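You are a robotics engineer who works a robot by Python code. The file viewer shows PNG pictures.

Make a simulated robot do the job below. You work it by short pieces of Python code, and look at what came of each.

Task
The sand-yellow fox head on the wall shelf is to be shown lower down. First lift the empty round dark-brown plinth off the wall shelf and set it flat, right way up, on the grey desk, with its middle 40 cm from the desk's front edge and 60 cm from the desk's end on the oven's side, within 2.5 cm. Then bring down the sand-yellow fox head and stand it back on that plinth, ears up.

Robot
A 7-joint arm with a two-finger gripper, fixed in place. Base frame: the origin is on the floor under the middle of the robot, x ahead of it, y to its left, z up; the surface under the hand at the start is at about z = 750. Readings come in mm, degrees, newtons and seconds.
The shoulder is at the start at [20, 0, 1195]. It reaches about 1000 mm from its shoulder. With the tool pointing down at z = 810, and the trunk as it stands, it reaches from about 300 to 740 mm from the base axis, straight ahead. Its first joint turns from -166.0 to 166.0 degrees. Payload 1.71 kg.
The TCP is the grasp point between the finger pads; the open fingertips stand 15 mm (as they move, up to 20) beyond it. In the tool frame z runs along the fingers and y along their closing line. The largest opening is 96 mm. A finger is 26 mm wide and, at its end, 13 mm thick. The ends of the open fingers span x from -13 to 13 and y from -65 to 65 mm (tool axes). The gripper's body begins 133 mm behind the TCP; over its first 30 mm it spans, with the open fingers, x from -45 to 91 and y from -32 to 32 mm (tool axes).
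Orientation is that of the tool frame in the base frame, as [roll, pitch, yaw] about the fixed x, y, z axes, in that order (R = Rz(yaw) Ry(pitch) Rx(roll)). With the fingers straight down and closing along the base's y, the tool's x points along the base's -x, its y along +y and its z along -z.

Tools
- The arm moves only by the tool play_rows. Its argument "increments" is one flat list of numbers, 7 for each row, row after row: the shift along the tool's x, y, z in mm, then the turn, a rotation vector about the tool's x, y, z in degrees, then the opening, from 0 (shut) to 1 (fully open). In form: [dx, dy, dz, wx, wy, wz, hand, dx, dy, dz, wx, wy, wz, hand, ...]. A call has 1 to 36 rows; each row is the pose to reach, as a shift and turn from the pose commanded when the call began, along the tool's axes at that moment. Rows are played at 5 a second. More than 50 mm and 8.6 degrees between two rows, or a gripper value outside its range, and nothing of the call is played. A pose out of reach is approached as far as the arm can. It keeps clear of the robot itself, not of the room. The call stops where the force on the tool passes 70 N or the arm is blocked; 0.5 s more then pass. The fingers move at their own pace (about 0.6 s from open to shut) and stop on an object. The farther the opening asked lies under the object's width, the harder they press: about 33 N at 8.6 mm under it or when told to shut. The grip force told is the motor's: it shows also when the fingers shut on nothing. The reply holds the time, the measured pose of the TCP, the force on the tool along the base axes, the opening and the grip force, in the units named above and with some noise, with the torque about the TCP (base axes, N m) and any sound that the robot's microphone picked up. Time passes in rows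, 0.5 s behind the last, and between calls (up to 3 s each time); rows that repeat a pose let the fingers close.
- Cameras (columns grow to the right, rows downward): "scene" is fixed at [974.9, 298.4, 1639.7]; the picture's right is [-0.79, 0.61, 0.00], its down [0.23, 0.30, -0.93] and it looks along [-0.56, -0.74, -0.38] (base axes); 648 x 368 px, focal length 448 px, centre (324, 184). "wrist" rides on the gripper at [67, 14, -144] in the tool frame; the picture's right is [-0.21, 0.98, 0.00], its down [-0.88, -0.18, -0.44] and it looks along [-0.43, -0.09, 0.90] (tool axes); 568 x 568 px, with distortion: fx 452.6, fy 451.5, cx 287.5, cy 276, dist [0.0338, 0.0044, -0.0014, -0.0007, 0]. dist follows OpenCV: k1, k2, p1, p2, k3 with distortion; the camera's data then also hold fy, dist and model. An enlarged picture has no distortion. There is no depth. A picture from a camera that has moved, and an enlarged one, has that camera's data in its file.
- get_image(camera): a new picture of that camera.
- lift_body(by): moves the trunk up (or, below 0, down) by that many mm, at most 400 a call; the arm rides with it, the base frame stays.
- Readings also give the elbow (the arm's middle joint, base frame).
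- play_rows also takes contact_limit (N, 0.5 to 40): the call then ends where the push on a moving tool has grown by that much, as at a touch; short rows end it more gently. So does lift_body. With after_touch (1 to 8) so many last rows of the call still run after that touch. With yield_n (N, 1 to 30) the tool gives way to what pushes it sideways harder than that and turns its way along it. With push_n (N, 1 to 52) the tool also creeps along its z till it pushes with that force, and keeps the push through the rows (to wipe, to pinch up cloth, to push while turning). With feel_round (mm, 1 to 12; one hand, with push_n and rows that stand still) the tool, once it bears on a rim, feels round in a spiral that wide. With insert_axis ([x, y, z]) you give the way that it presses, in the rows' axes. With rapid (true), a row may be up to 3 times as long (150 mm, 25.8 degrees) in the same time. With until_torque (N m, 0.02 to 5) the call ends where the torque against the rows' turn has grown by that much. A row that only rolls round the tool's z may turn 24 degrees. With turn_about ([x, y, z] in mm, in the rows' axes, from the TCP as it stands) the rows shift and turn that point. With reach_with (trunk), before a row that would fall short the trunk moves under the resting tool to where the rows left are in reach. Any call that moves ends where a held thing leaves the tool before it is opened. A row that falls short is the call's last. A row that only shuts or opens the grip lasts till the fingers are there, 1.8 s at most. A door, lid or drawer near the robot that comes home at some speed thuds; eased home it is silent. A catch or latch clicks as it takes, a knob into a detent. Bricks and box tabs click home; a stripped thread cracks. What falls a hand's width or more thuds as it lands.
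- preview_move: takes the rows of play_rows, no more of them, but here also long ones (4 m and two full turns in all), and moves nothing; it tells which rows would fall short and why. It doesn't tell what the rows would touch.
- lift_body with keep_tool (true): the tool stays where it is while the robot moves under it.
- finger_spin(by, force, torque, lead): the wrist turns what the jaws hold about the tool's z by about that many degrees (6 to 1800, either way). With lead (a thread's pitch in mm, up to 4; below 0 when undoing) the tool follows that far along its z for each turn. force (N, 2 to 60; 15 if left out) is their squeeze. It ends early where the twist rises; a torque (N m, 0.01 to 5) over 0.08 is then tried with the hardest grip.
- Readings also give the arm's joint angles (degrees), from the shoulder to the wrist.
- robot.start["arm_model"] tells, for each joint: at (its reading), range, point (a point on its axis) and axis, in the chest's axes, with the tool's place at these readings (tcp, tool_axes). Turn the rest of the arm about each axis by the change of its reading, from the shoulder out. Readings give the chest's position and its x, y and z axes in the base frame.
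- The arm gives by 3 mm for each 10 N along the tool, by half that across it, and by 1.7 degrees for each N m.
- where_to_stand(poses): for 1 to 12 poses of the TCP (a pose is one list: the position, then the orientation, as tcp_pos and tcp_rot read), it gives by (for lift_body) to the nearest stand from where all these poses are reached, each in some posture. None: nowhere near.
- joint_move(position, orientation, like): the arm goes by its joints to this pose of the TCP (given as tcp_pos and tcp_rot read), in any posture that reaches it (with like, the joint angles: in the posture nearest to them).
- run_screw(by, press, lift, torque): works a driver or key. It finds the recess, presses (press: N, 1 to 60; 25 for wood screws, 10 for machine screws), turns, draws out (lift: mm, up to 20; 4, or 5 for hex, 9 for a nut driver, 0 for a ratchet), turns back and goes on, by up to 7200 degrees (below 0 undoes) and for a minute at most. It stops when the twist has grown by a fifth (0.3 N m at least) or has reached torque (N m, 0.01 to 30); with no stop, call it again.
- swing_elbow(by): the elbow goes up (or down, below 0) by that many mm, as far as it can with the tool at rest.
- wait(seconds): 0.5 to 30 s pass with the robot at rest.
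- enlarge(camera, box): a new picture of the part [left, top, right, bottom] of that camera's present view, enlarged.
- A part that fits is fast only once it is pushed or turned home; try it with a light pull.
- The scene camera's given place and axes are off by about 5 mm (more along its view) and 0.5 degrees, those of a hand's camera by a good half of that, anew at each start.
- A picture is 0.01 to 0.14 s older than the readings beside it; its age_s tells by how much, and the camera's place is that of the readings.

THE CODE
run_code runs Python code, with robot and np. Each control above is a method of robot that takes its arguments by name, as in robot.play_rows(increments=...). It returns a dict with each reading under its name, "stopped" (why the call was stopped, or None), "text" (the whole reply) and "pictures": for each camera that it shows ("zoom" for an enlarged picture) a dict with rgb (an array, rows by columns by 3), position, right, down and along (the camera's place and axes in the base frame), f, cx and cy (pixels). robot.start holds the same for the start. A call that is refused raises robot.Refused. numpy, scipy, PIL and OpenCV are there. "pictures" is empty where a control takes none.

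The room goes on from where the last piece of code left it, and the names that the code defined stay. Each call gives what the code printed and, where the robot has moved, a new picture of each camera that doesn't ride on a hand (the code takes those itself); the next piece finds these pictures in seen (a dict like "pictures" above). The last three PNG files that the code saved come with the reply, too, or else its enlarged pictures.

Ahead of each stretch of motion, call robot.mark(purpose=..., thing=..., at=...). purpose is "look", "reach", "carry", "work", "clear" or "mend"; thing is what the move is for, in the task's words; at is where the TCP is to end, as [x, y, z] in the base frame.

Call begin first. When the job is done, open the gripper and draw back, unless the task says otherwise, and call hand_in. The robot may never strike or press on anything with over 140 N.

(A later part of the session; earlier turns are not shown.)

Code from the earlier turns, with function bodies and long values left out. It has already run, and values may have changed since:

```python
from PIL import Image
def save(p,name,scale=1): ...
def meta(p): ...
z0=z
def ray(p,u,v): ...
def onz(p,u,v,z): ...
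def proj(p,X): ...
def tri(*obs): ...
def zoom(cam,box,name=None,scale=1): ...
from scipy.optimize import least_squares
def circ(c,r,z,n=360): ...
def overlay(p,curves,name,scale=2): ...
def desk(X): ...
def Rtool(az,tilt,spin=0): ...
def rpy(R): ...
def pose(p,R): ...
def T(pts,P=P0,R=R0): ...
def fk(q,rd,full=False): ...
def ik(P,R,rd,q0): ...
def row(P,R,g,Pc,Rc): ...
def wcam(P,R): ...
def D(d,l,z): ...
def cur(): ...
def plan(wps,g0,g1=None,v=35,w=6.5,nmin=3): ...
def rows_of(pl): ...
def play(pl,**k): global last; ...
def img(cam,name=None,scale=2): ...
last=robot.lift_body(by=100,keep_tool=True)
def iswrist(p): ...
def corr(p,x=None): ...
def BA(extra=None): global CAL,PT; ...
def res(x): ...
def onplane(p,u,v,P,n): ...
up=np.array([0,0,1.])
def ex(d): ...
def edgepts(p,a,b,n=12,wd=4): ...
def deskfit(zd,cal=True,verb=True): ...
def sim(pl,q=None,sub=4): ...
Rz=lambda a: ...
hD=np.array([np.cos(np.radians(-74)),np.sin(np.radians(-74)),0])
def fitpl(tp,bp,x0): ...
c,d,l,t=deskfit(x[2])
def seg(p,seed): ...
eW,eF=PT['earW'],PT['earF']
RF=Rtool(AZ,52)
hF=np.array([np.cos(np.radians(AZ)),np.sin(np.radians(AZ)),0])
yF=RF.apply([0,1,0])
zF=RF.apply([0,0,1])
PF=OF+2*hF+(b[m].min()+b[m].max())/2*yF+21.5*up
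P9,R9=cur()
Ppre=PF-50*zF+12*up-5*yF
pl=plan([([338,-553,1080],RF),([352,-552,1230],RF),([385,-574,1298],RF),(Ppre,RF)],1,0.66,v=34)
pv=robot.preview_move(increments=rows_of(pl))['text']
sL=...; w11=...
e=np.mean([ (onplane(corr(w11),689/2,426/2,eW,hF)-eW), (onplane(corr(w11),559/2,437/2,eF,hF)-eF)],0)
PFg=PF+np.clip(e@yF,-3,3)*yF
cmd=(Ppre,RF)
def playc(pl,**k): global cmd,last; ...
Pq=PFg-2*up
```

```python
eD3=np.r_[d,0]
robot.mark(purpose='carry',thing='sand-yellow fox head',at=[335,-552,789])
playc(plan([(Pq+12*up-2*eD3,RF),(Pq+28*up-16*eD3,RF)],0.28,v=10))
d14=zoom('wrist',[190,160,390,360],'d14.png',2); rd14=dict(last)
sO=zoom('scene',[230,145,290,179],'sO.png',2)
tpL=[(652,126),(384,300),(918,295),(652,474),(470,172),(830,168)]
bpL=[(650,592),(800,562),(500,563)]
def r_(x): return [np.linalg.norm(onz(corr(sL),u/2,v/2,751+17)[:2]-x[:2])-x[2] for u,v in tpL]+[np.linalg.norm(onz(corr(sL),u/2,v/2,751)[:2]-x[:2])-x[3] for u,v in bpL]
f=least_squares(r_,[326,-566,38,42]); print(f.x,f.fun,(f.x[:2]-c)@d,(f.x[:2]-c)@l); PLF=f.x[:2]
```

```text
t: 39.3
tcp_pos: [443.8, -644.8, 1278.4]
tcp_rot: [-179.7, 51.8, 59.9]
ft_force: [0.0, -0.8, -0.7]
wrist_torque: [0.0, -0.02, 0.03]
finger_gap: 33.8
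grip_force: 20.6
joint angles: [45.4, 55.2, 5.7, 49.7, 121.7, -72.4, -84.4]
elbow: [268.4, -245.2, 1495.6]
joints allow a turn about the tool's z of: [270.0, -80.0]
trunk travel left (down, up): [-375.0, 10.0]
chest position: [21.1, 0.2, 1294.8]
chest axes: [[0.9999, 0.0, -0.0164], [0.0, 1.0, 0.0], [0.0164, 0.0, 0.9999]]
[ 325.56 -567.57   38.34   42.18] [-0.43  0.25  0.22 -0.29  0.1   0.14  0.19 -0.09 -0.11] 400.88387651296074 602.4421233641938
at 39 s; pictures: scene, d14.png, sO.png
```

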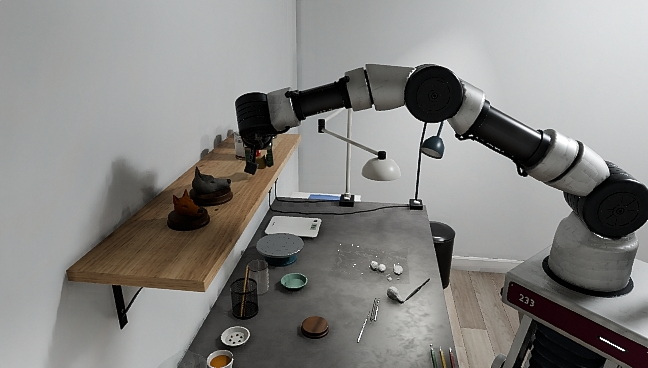

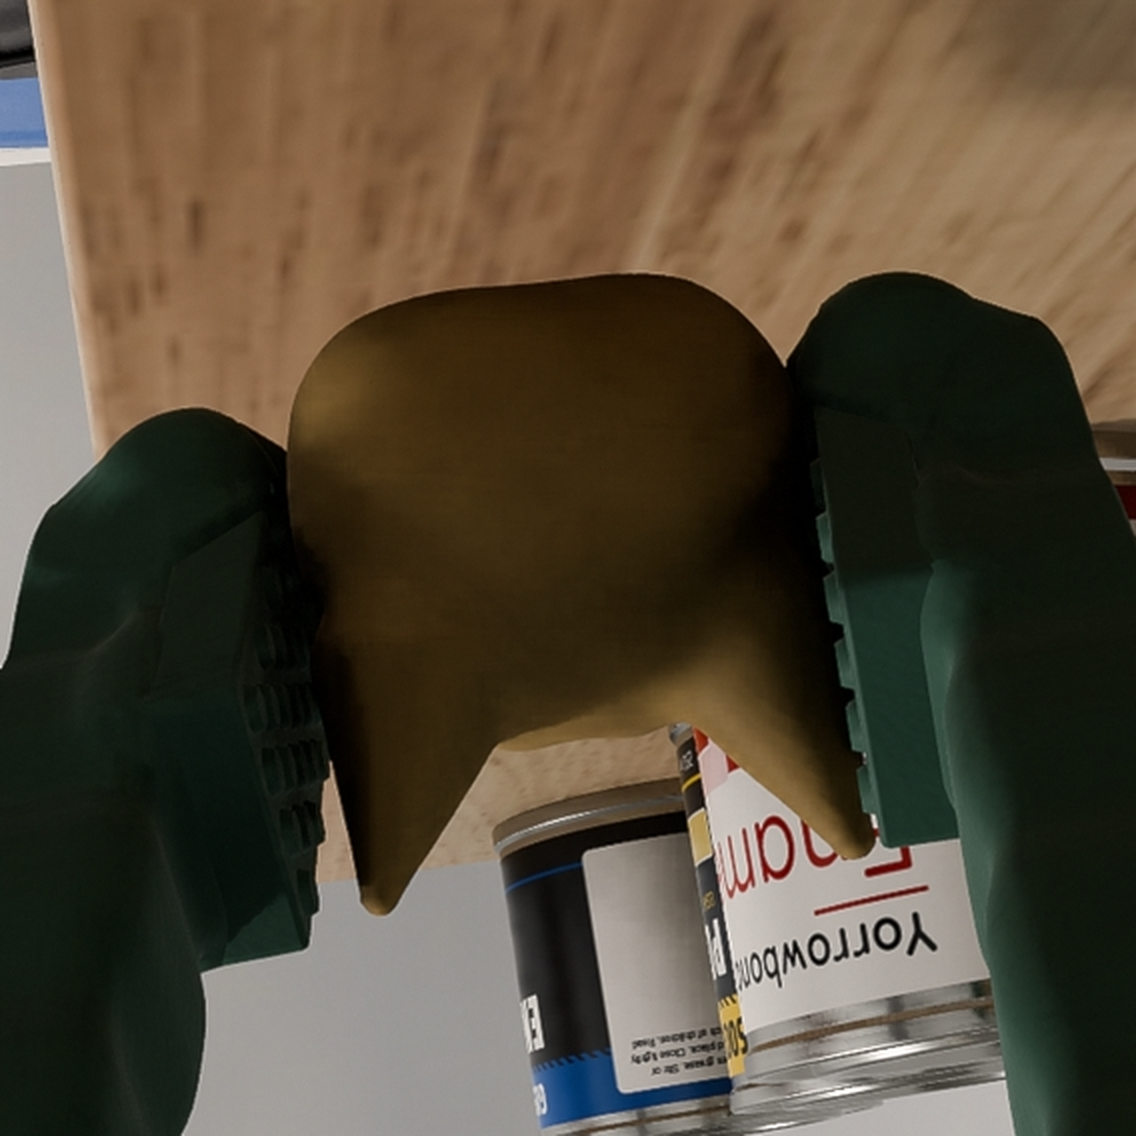

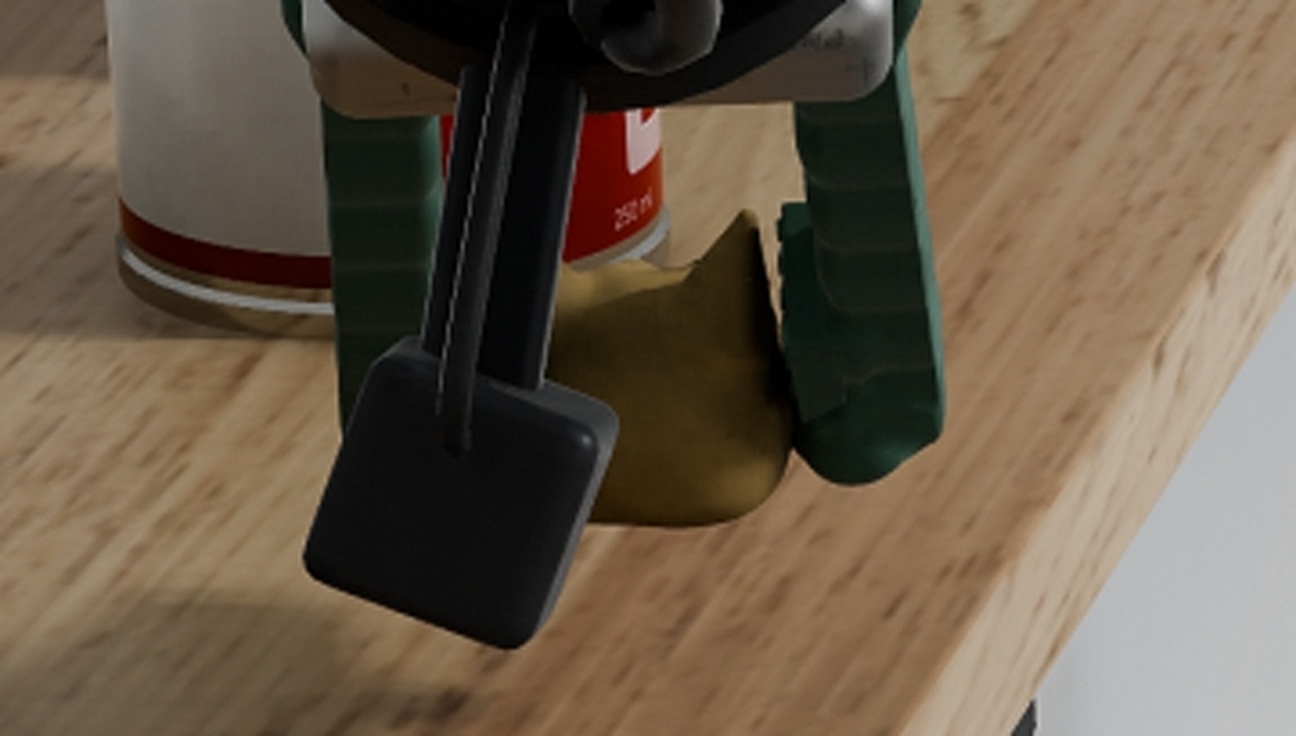

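```python
aF=np.radians(-128); PP=np.r_[PLF+np.array([0.5,0.5])-13.5*np.array([np.cos(aF),np.sin(aF)]),788.5]
pl=plan([([385,-588,1280],RF),([343,-556,1210],RF),(PP+10*up,RF)],0.28,v=28)
q=sim(pl); print(len(pl),q[::3].round(0))
for P,R,g in pl[:9]: print(desk(P).round(),P[2].round())
if np.abs(np.diff(q[:,:7],axis=0)).max()<15:
    robot.mark(purpose='carry',thing='sand-yellow fox head',at=[float(a) for a in PP])
    playc(pl)
    w15=img('wrist','w15.png'); rd15=dict(last)
    d15=zoom('wrist',[190,160,390,360],'d15.png',2)
    sP=zoom('scene',[280,302,352,343],'sP.png',2)
```

```text
23 [[  44.   57.    5.   48.  121.  -74.  -84.  282. -245. 1484.]
 [  44.   43.    4.   74.  119.  -66.  -72.  243. -209. 1561.]
 [  43.   41.    1.   91.  113.  -58.  -58.  238. -200. 1572.]
 [  42.   48.   -0.   93.  109.  -54.  -49.  263. -217. 1536.]
 [  41.   56.   -2.   92.  104.  -51.  -41.  289. -234. 1488.]
 [  40.   66.   -4.   89.  101.  -48.  -33.  313. -248. 1425.]
 [  40.   77.   -4.   81.   99.  -47.  -29.  328. -258. 1348.]
 [  40.   89.   -4.   70.   99.  -47.  -28.  328. -261. 1267.]]
[525. 568.] 1279.0
[504. 568.] 1280.0
[477. 569.] 1280.0
[453. 570.] 1280.0
[432. 573.] 1268.0
[412. 575.] 1241.0
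[402. 577.] 1213.0
[401. 578.] 1189.0
[400. 579.] 1164.0
t: 44.3
tcp_pos: [334.6, -556.0, 796.6]
tcp_rot: [-179.7, 51.6, 60.1]
ft_force: [-0.7, -0.6, -0.2]
wrist_torque: [0.0, 0.0, -0.03]
finger_gap: 33.8
grip_force: 21.0
joint angles: [40.1, 88.5, -5.8, 72.1, 97.8, -44.8, -25.1]
elbow: [324.9, -263.8, 1268.7]
joints allow a turn about the tool's z of: [230.0, -140.0]
trunk travel left (down, up): [-375.0, 10.0]
chest position: [21.4, 0.3, 1294.4]
chest axes: [[0.9999, 0.0, -0.0167], [0.0, 1.0, 0.0], [0.0167, 0.0, 0.9999]]
at 44 s; pictures: scene, w15.png, d15.png, sP.png
```

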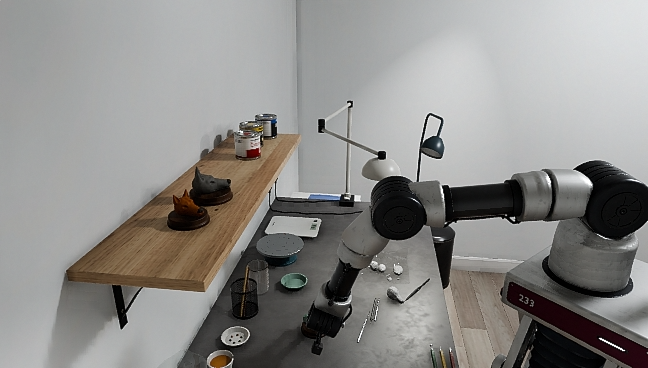

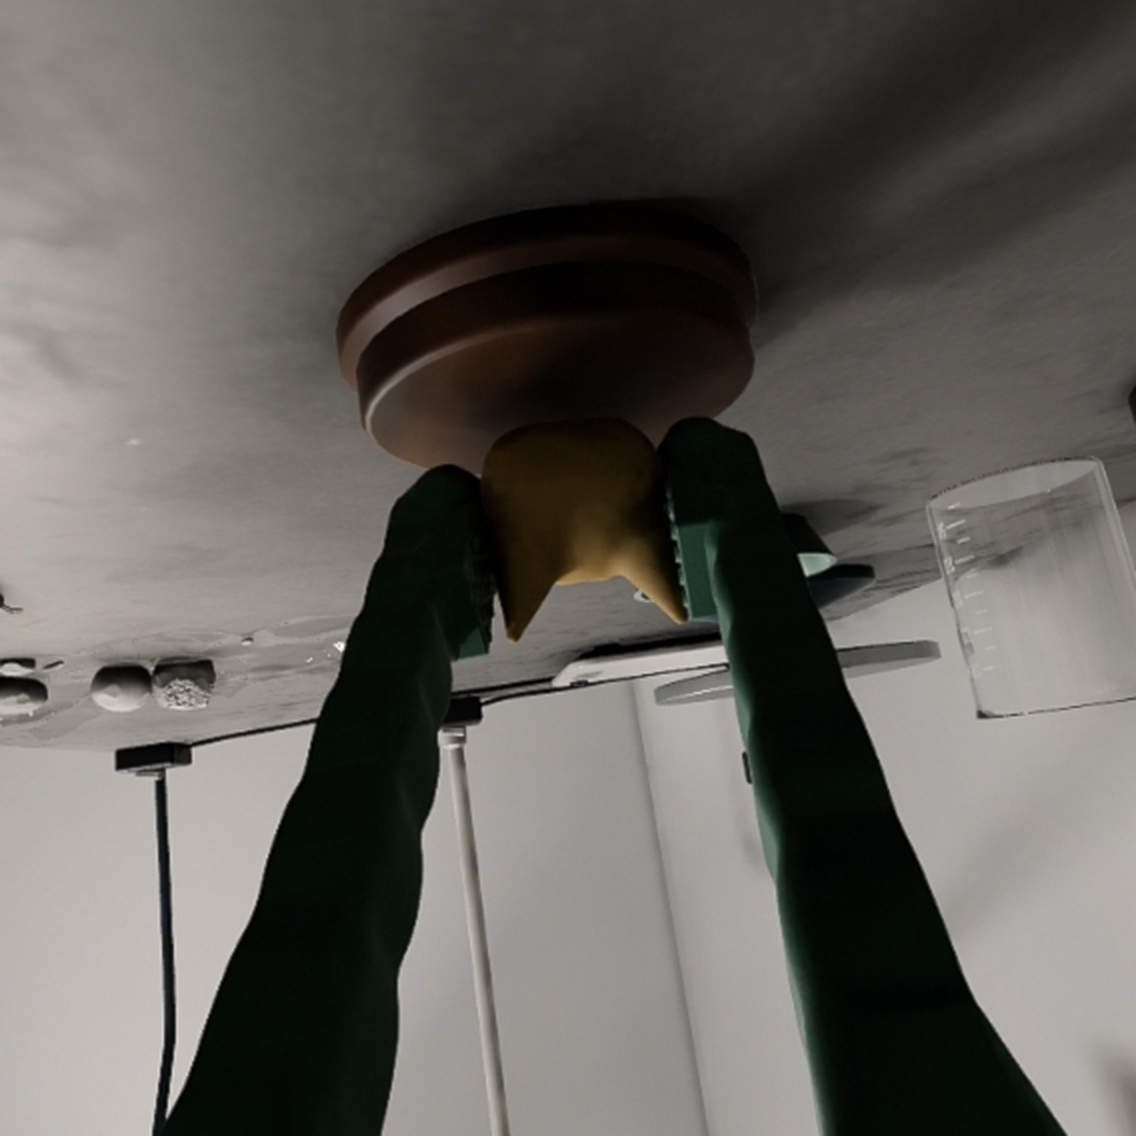

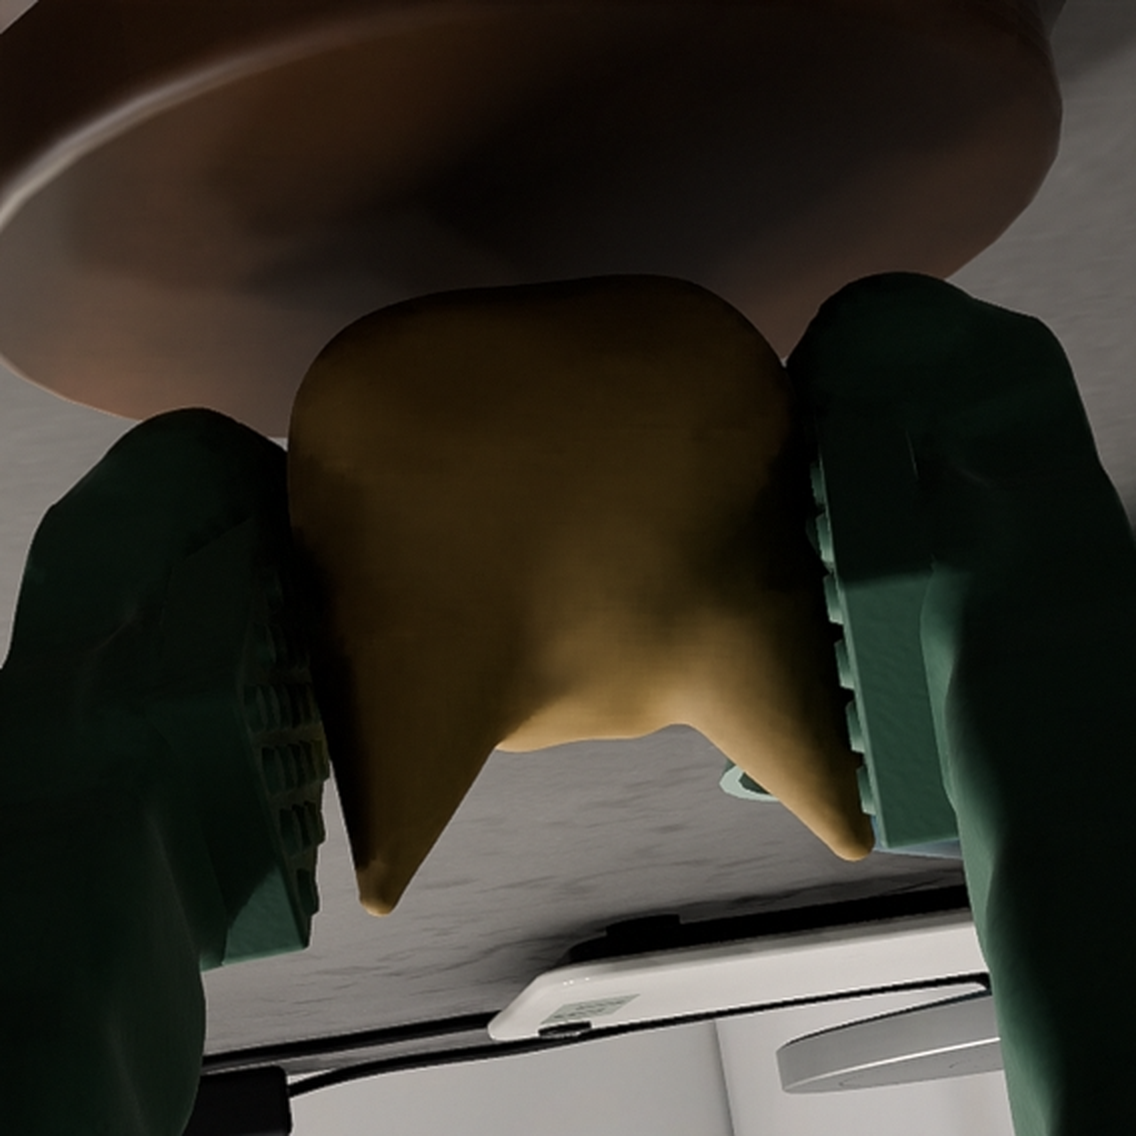

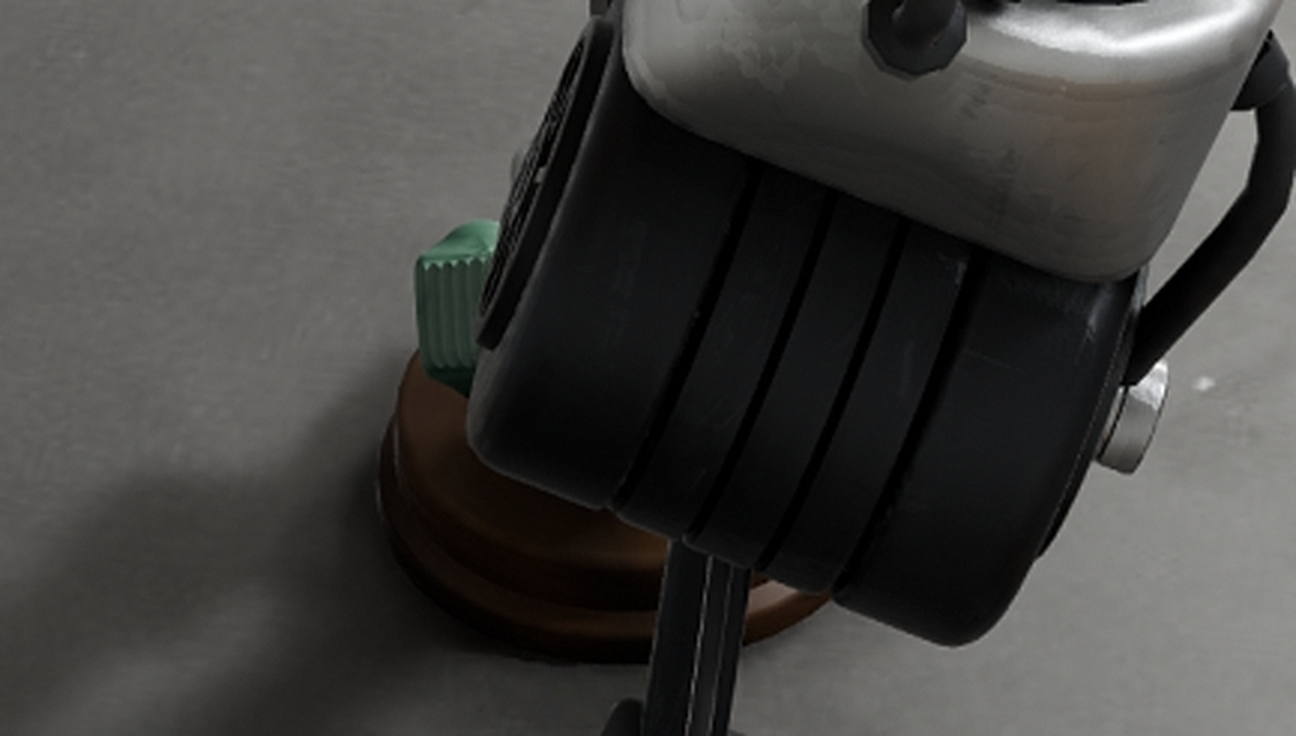

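```python
robot.mark(purpose='carry',thing='sand-yellow fox head',at=[float(a) for a in PP])
playc([(PP+k*up,RF,0.28) for k in (7,4.5,3,1.8,0.8,-0.2,-1.2,-2.2,-3.2)],contact_limit=3)
w16=img('wrist','w16.png'); rd16=dict(last)
d16=zoom('wrist',[190,160,390,360])
Image.fromarray((255*(np.array(d16['rgb'])/255.)**0.55).astype(np.uint8)).resize((1136,1136),Image.LANCZOS).save('d16.png')
```

```text
t: 46.4
tcp_pos: [333.4, -554.4, 788.0]
tcp_rot: [-179.7, 51.6, 60.1]
ft_force: [0.0, 0.1, 1.1]
wrist_torque: [0.02, 0.07, 0.01]
finger_gap: 33.8
grip_force: 21.0
joint angles: [40.1, 89.6, -5.7, 71.0, 97.9, -44.9, -25.1]
elbow: [326.7, -262.8, 1260.1]
joints allow a turn about the tool's z of: [230.0, -140.0]
trunk travel left (down, up): [-375.0, 11.0]
chest position: [21.4, 0.3, 1294.4]
chest axes: [[0.9999, 0.0, -0.0166], [0.0, 1.0, 0.0], [0.0166, 0.0, 0.9999]]
stopped in row 8: the force on the tool changed by as much as was asked; the commanded pose now lies on the row's line, as far along as the tool got
at 46 s; pictures: scene, w16.png, d16.png
```

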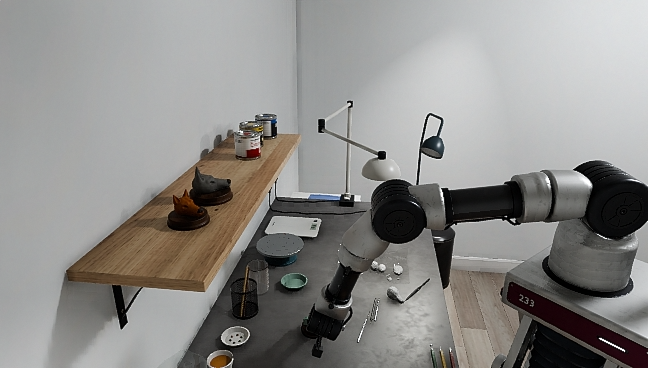

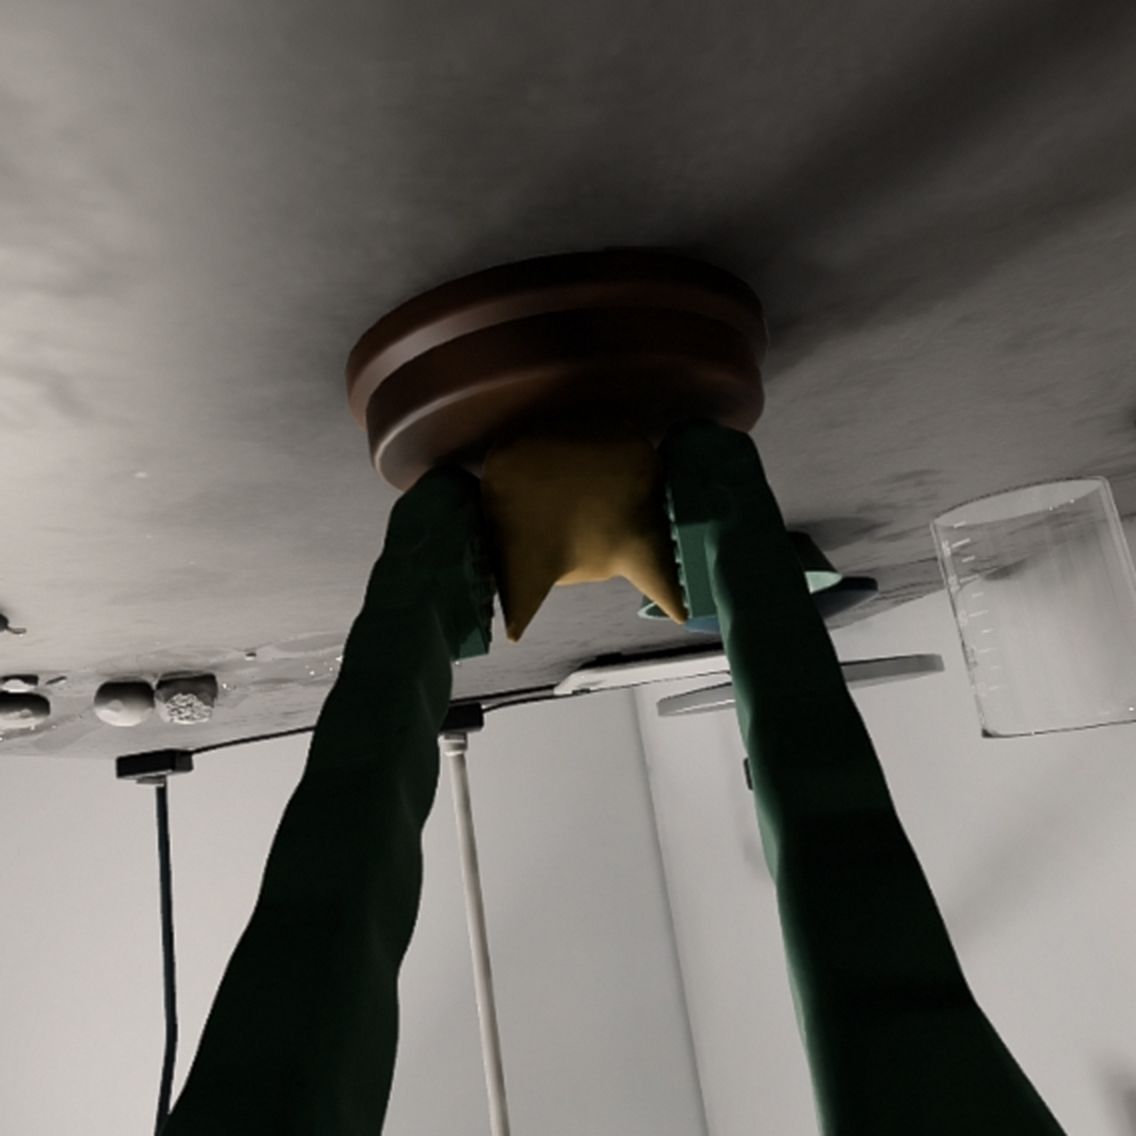

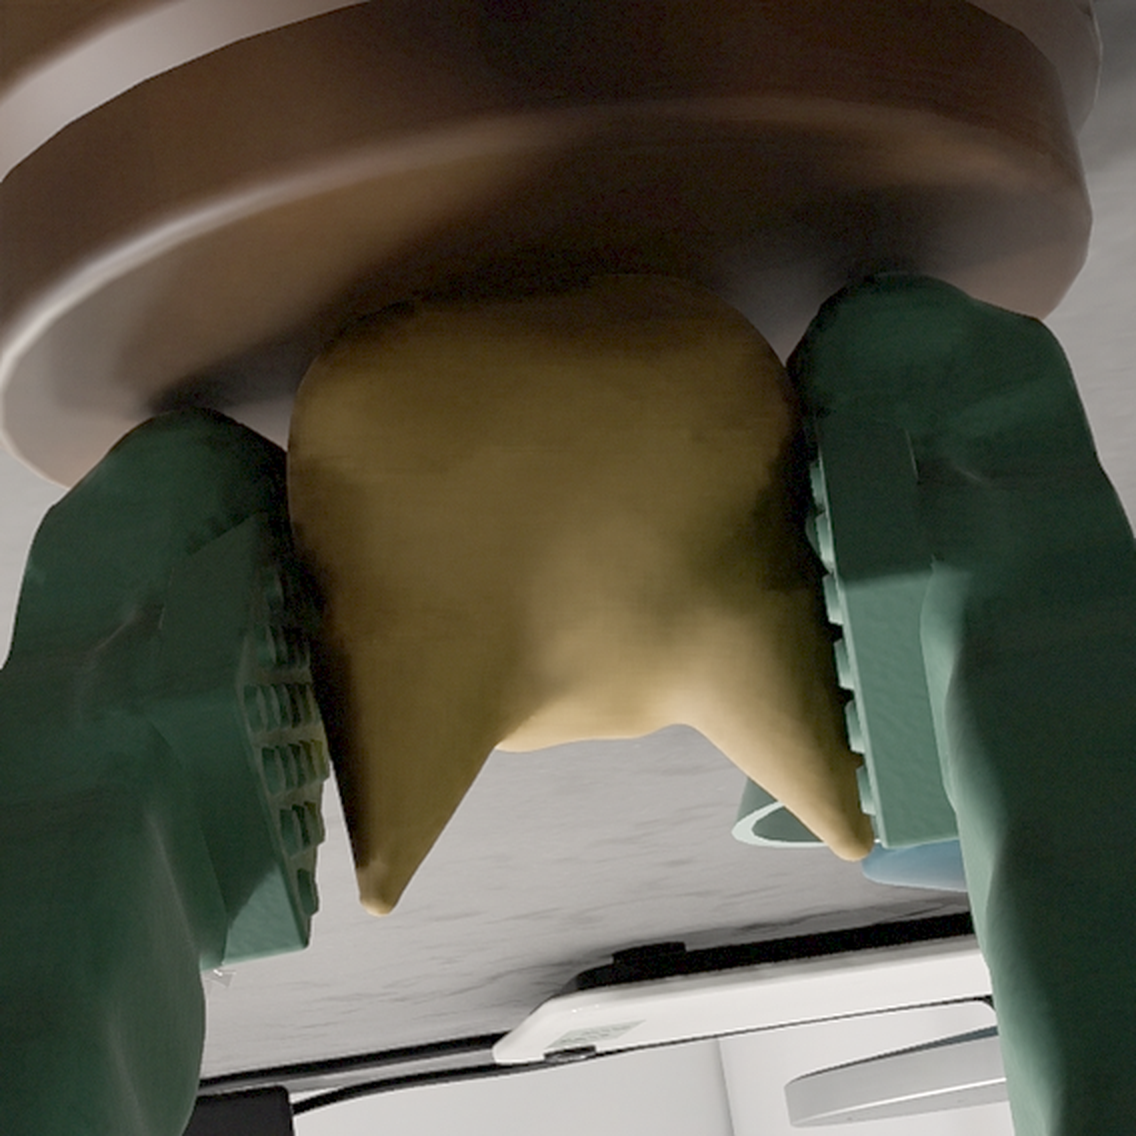

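```python
Pr,Rr=cur(); cmd=(Pr,Rr)
Pend=Pr-100*zF+50*up-75*yF
robot.mark(purpose='clear',thing='sand-yellow fox head',at=[float(a) for a in Pend])
pl=[(Pr,Rr,0.40),(Pr+0.5*up,Rr,0.62)]+plan([(Pr-45*zF+18*up,Rr),(Pend,Rr)],0.66,1,v=24)
playc(pl)
w17=img('wrist','w17.png')
sQ=zoom('scene',[280,302,352,343],'sQ.png',2)
u,v=proj(corr(w17),[[326,-567,778]])[0]
d17=zoom('wrist',[int(max(0,u-90)),int(max(0,v-90)),int(min(568,u+90)),int(v+90)])
Image.fromarray(np.array(d17['rgb']).astype(np.uint8)[::-1,::-1]).resize((1136,1136),Image.LANCZOS).save('d17.png')
```

```text
t: 49.4
tcp_pos: [309.1, -449.0, 899.6]
tcp_rot: [180.0, 51.6, 60.0]
ft_force: [-0.1, 0.7, 0.5]
wrist_torque: [0.0, -0.01, -0.02]
finger_gap: 94.4
grip_force: 0.0
joint angles: [31.1, 70.1, -6.5, 104.5, 91.1, -44.9, -6.1]
elbow: [353.8, -204.3, 1396.0]
joints allow a turn about the tool's z of: [230.0, -160.0]
trunk travel left (down, up): [-375.0, 11.0]
chest position: [21.3, 0.4, 1294.4]
chest axes: [[0.9999, 0.0, -0.0166], [0.0, 1.0, -0.0001], [0.0166, 0.0001, 0.9999]]
at 49 s; pictures: scene, w17.png, sQ.png, d17.png
```

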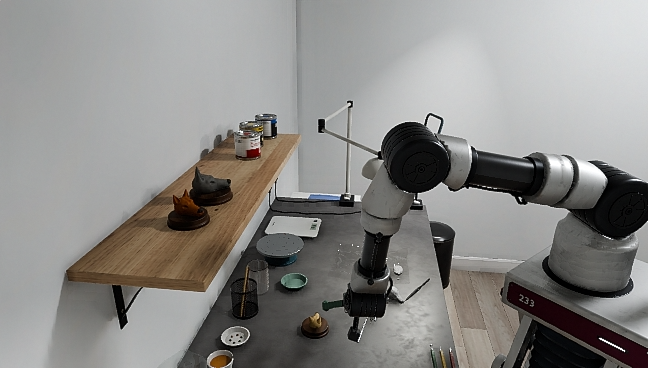

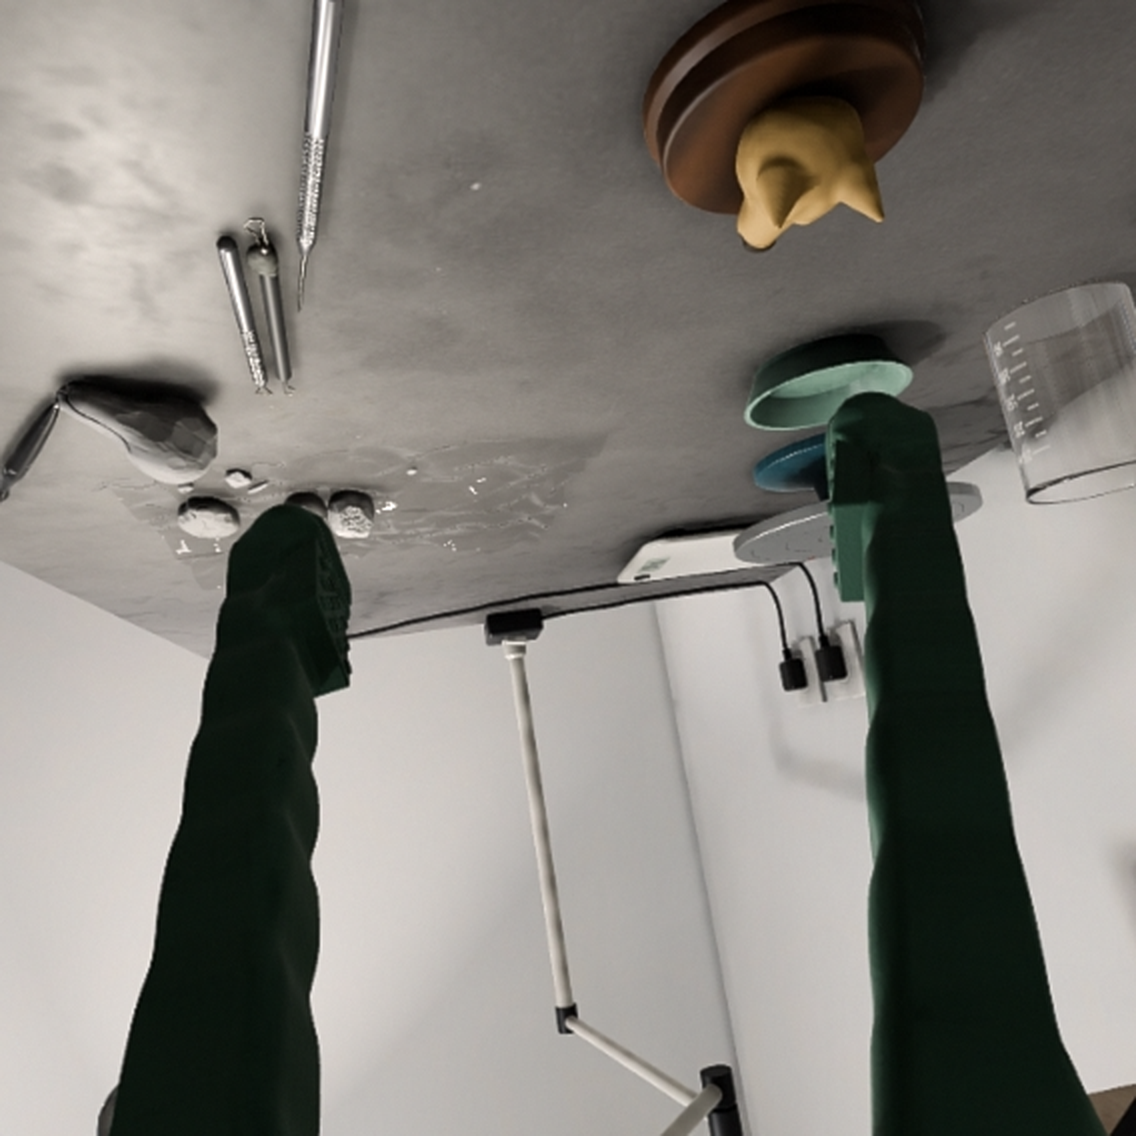

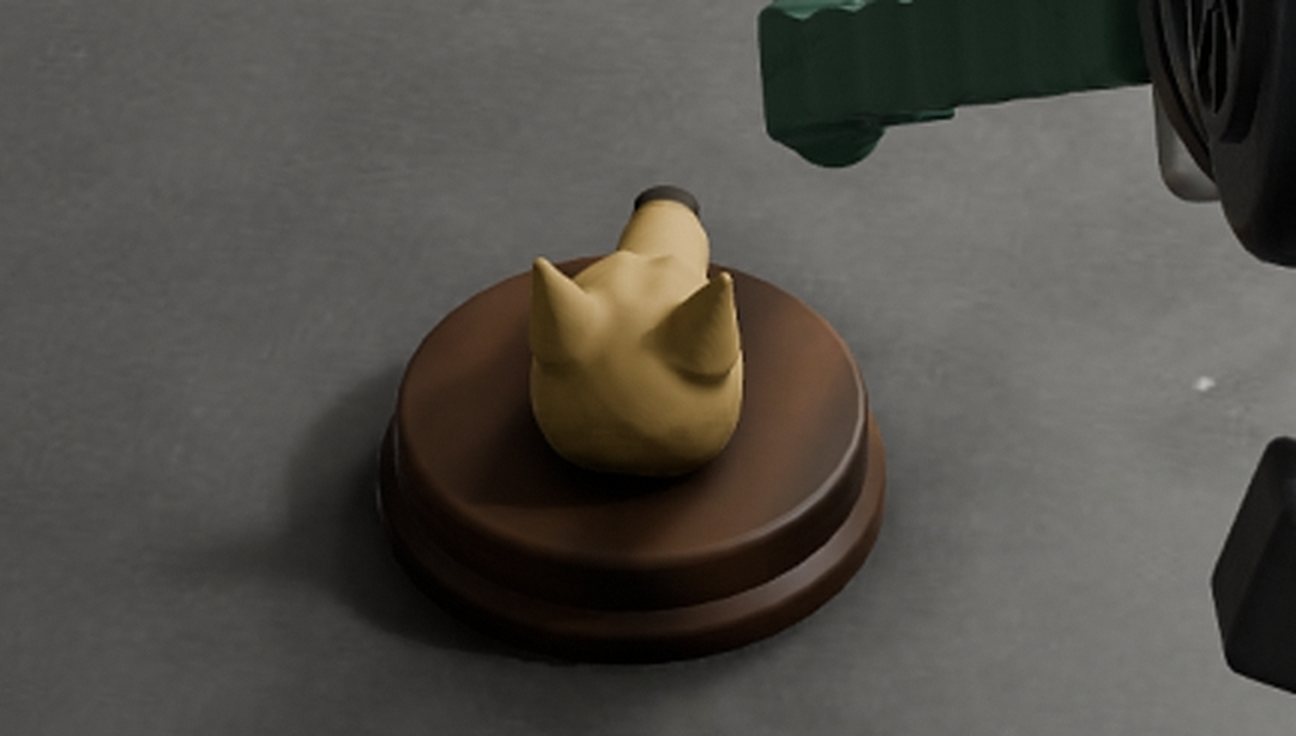

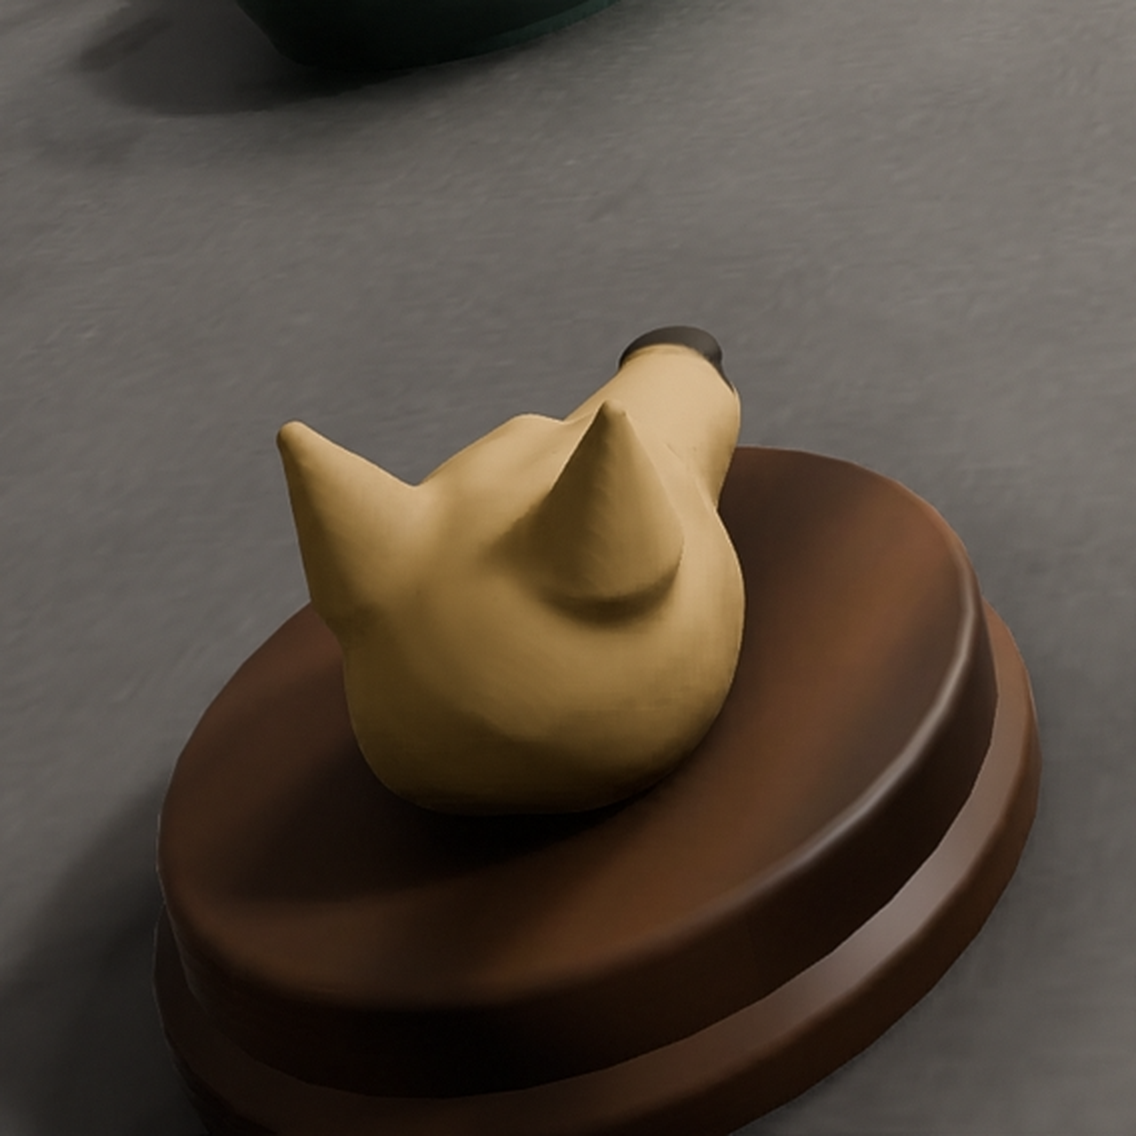

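```python
x,e=fitpl([(sQ,u,v) for u,v in [(470,300),(800,298),(400,410),(866,405),(632,562)]]+[(w17,u,v) for u,v in [(720,213),(900,140),(680,200)]],[(sQ,u,v) for u,v in [(630,663),(770,636),(490,636)]]+[(w17,u,v) for u,v in [(715,8),(670,47)]],[326,-566,751])
c,d,l,t=deskfit(x[2],True,False); print(x,e,'front',(x[:2]-c)@d,'end',(x[:2]-c)@l)
print('ears',tri((corr(sQ),541/2,263/2),(corr(w17),880/2,218/2)),tri((corr(sQ),724/2,277/2),(corr(w17),779/2,224/2)))
zE=zoom('scene',[150,100,310,240])
Image.fromarray(np.concatenate([np.array(z0['rgb']),np.array(zE['rgb'])],0).astype(np.uint8)).save('cmp.png')
```

```text
[ 326.14 -566.37  751.08] [ 0.53  0.67  0.12 -0.29 -1.06 -1.06  0.88 -0.26 -0.65 -0.46 -0.06  1.58
  1.35] front 400.4195044289645 end 600.9984047481042
ears (array([ 346.42, -564.72,  807.13]), [0.6, 0.6]) (array([ 324.53, -545.06,  805.91]), [0.9, 0.9])
at 49 s; pictures: cmp.png
```

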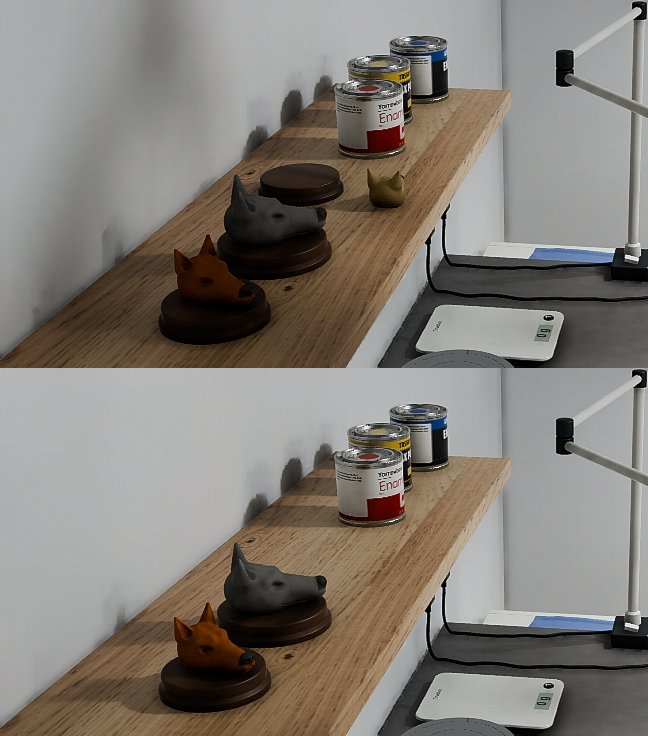

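Request:
hand_in()

```text
Handed in.
```

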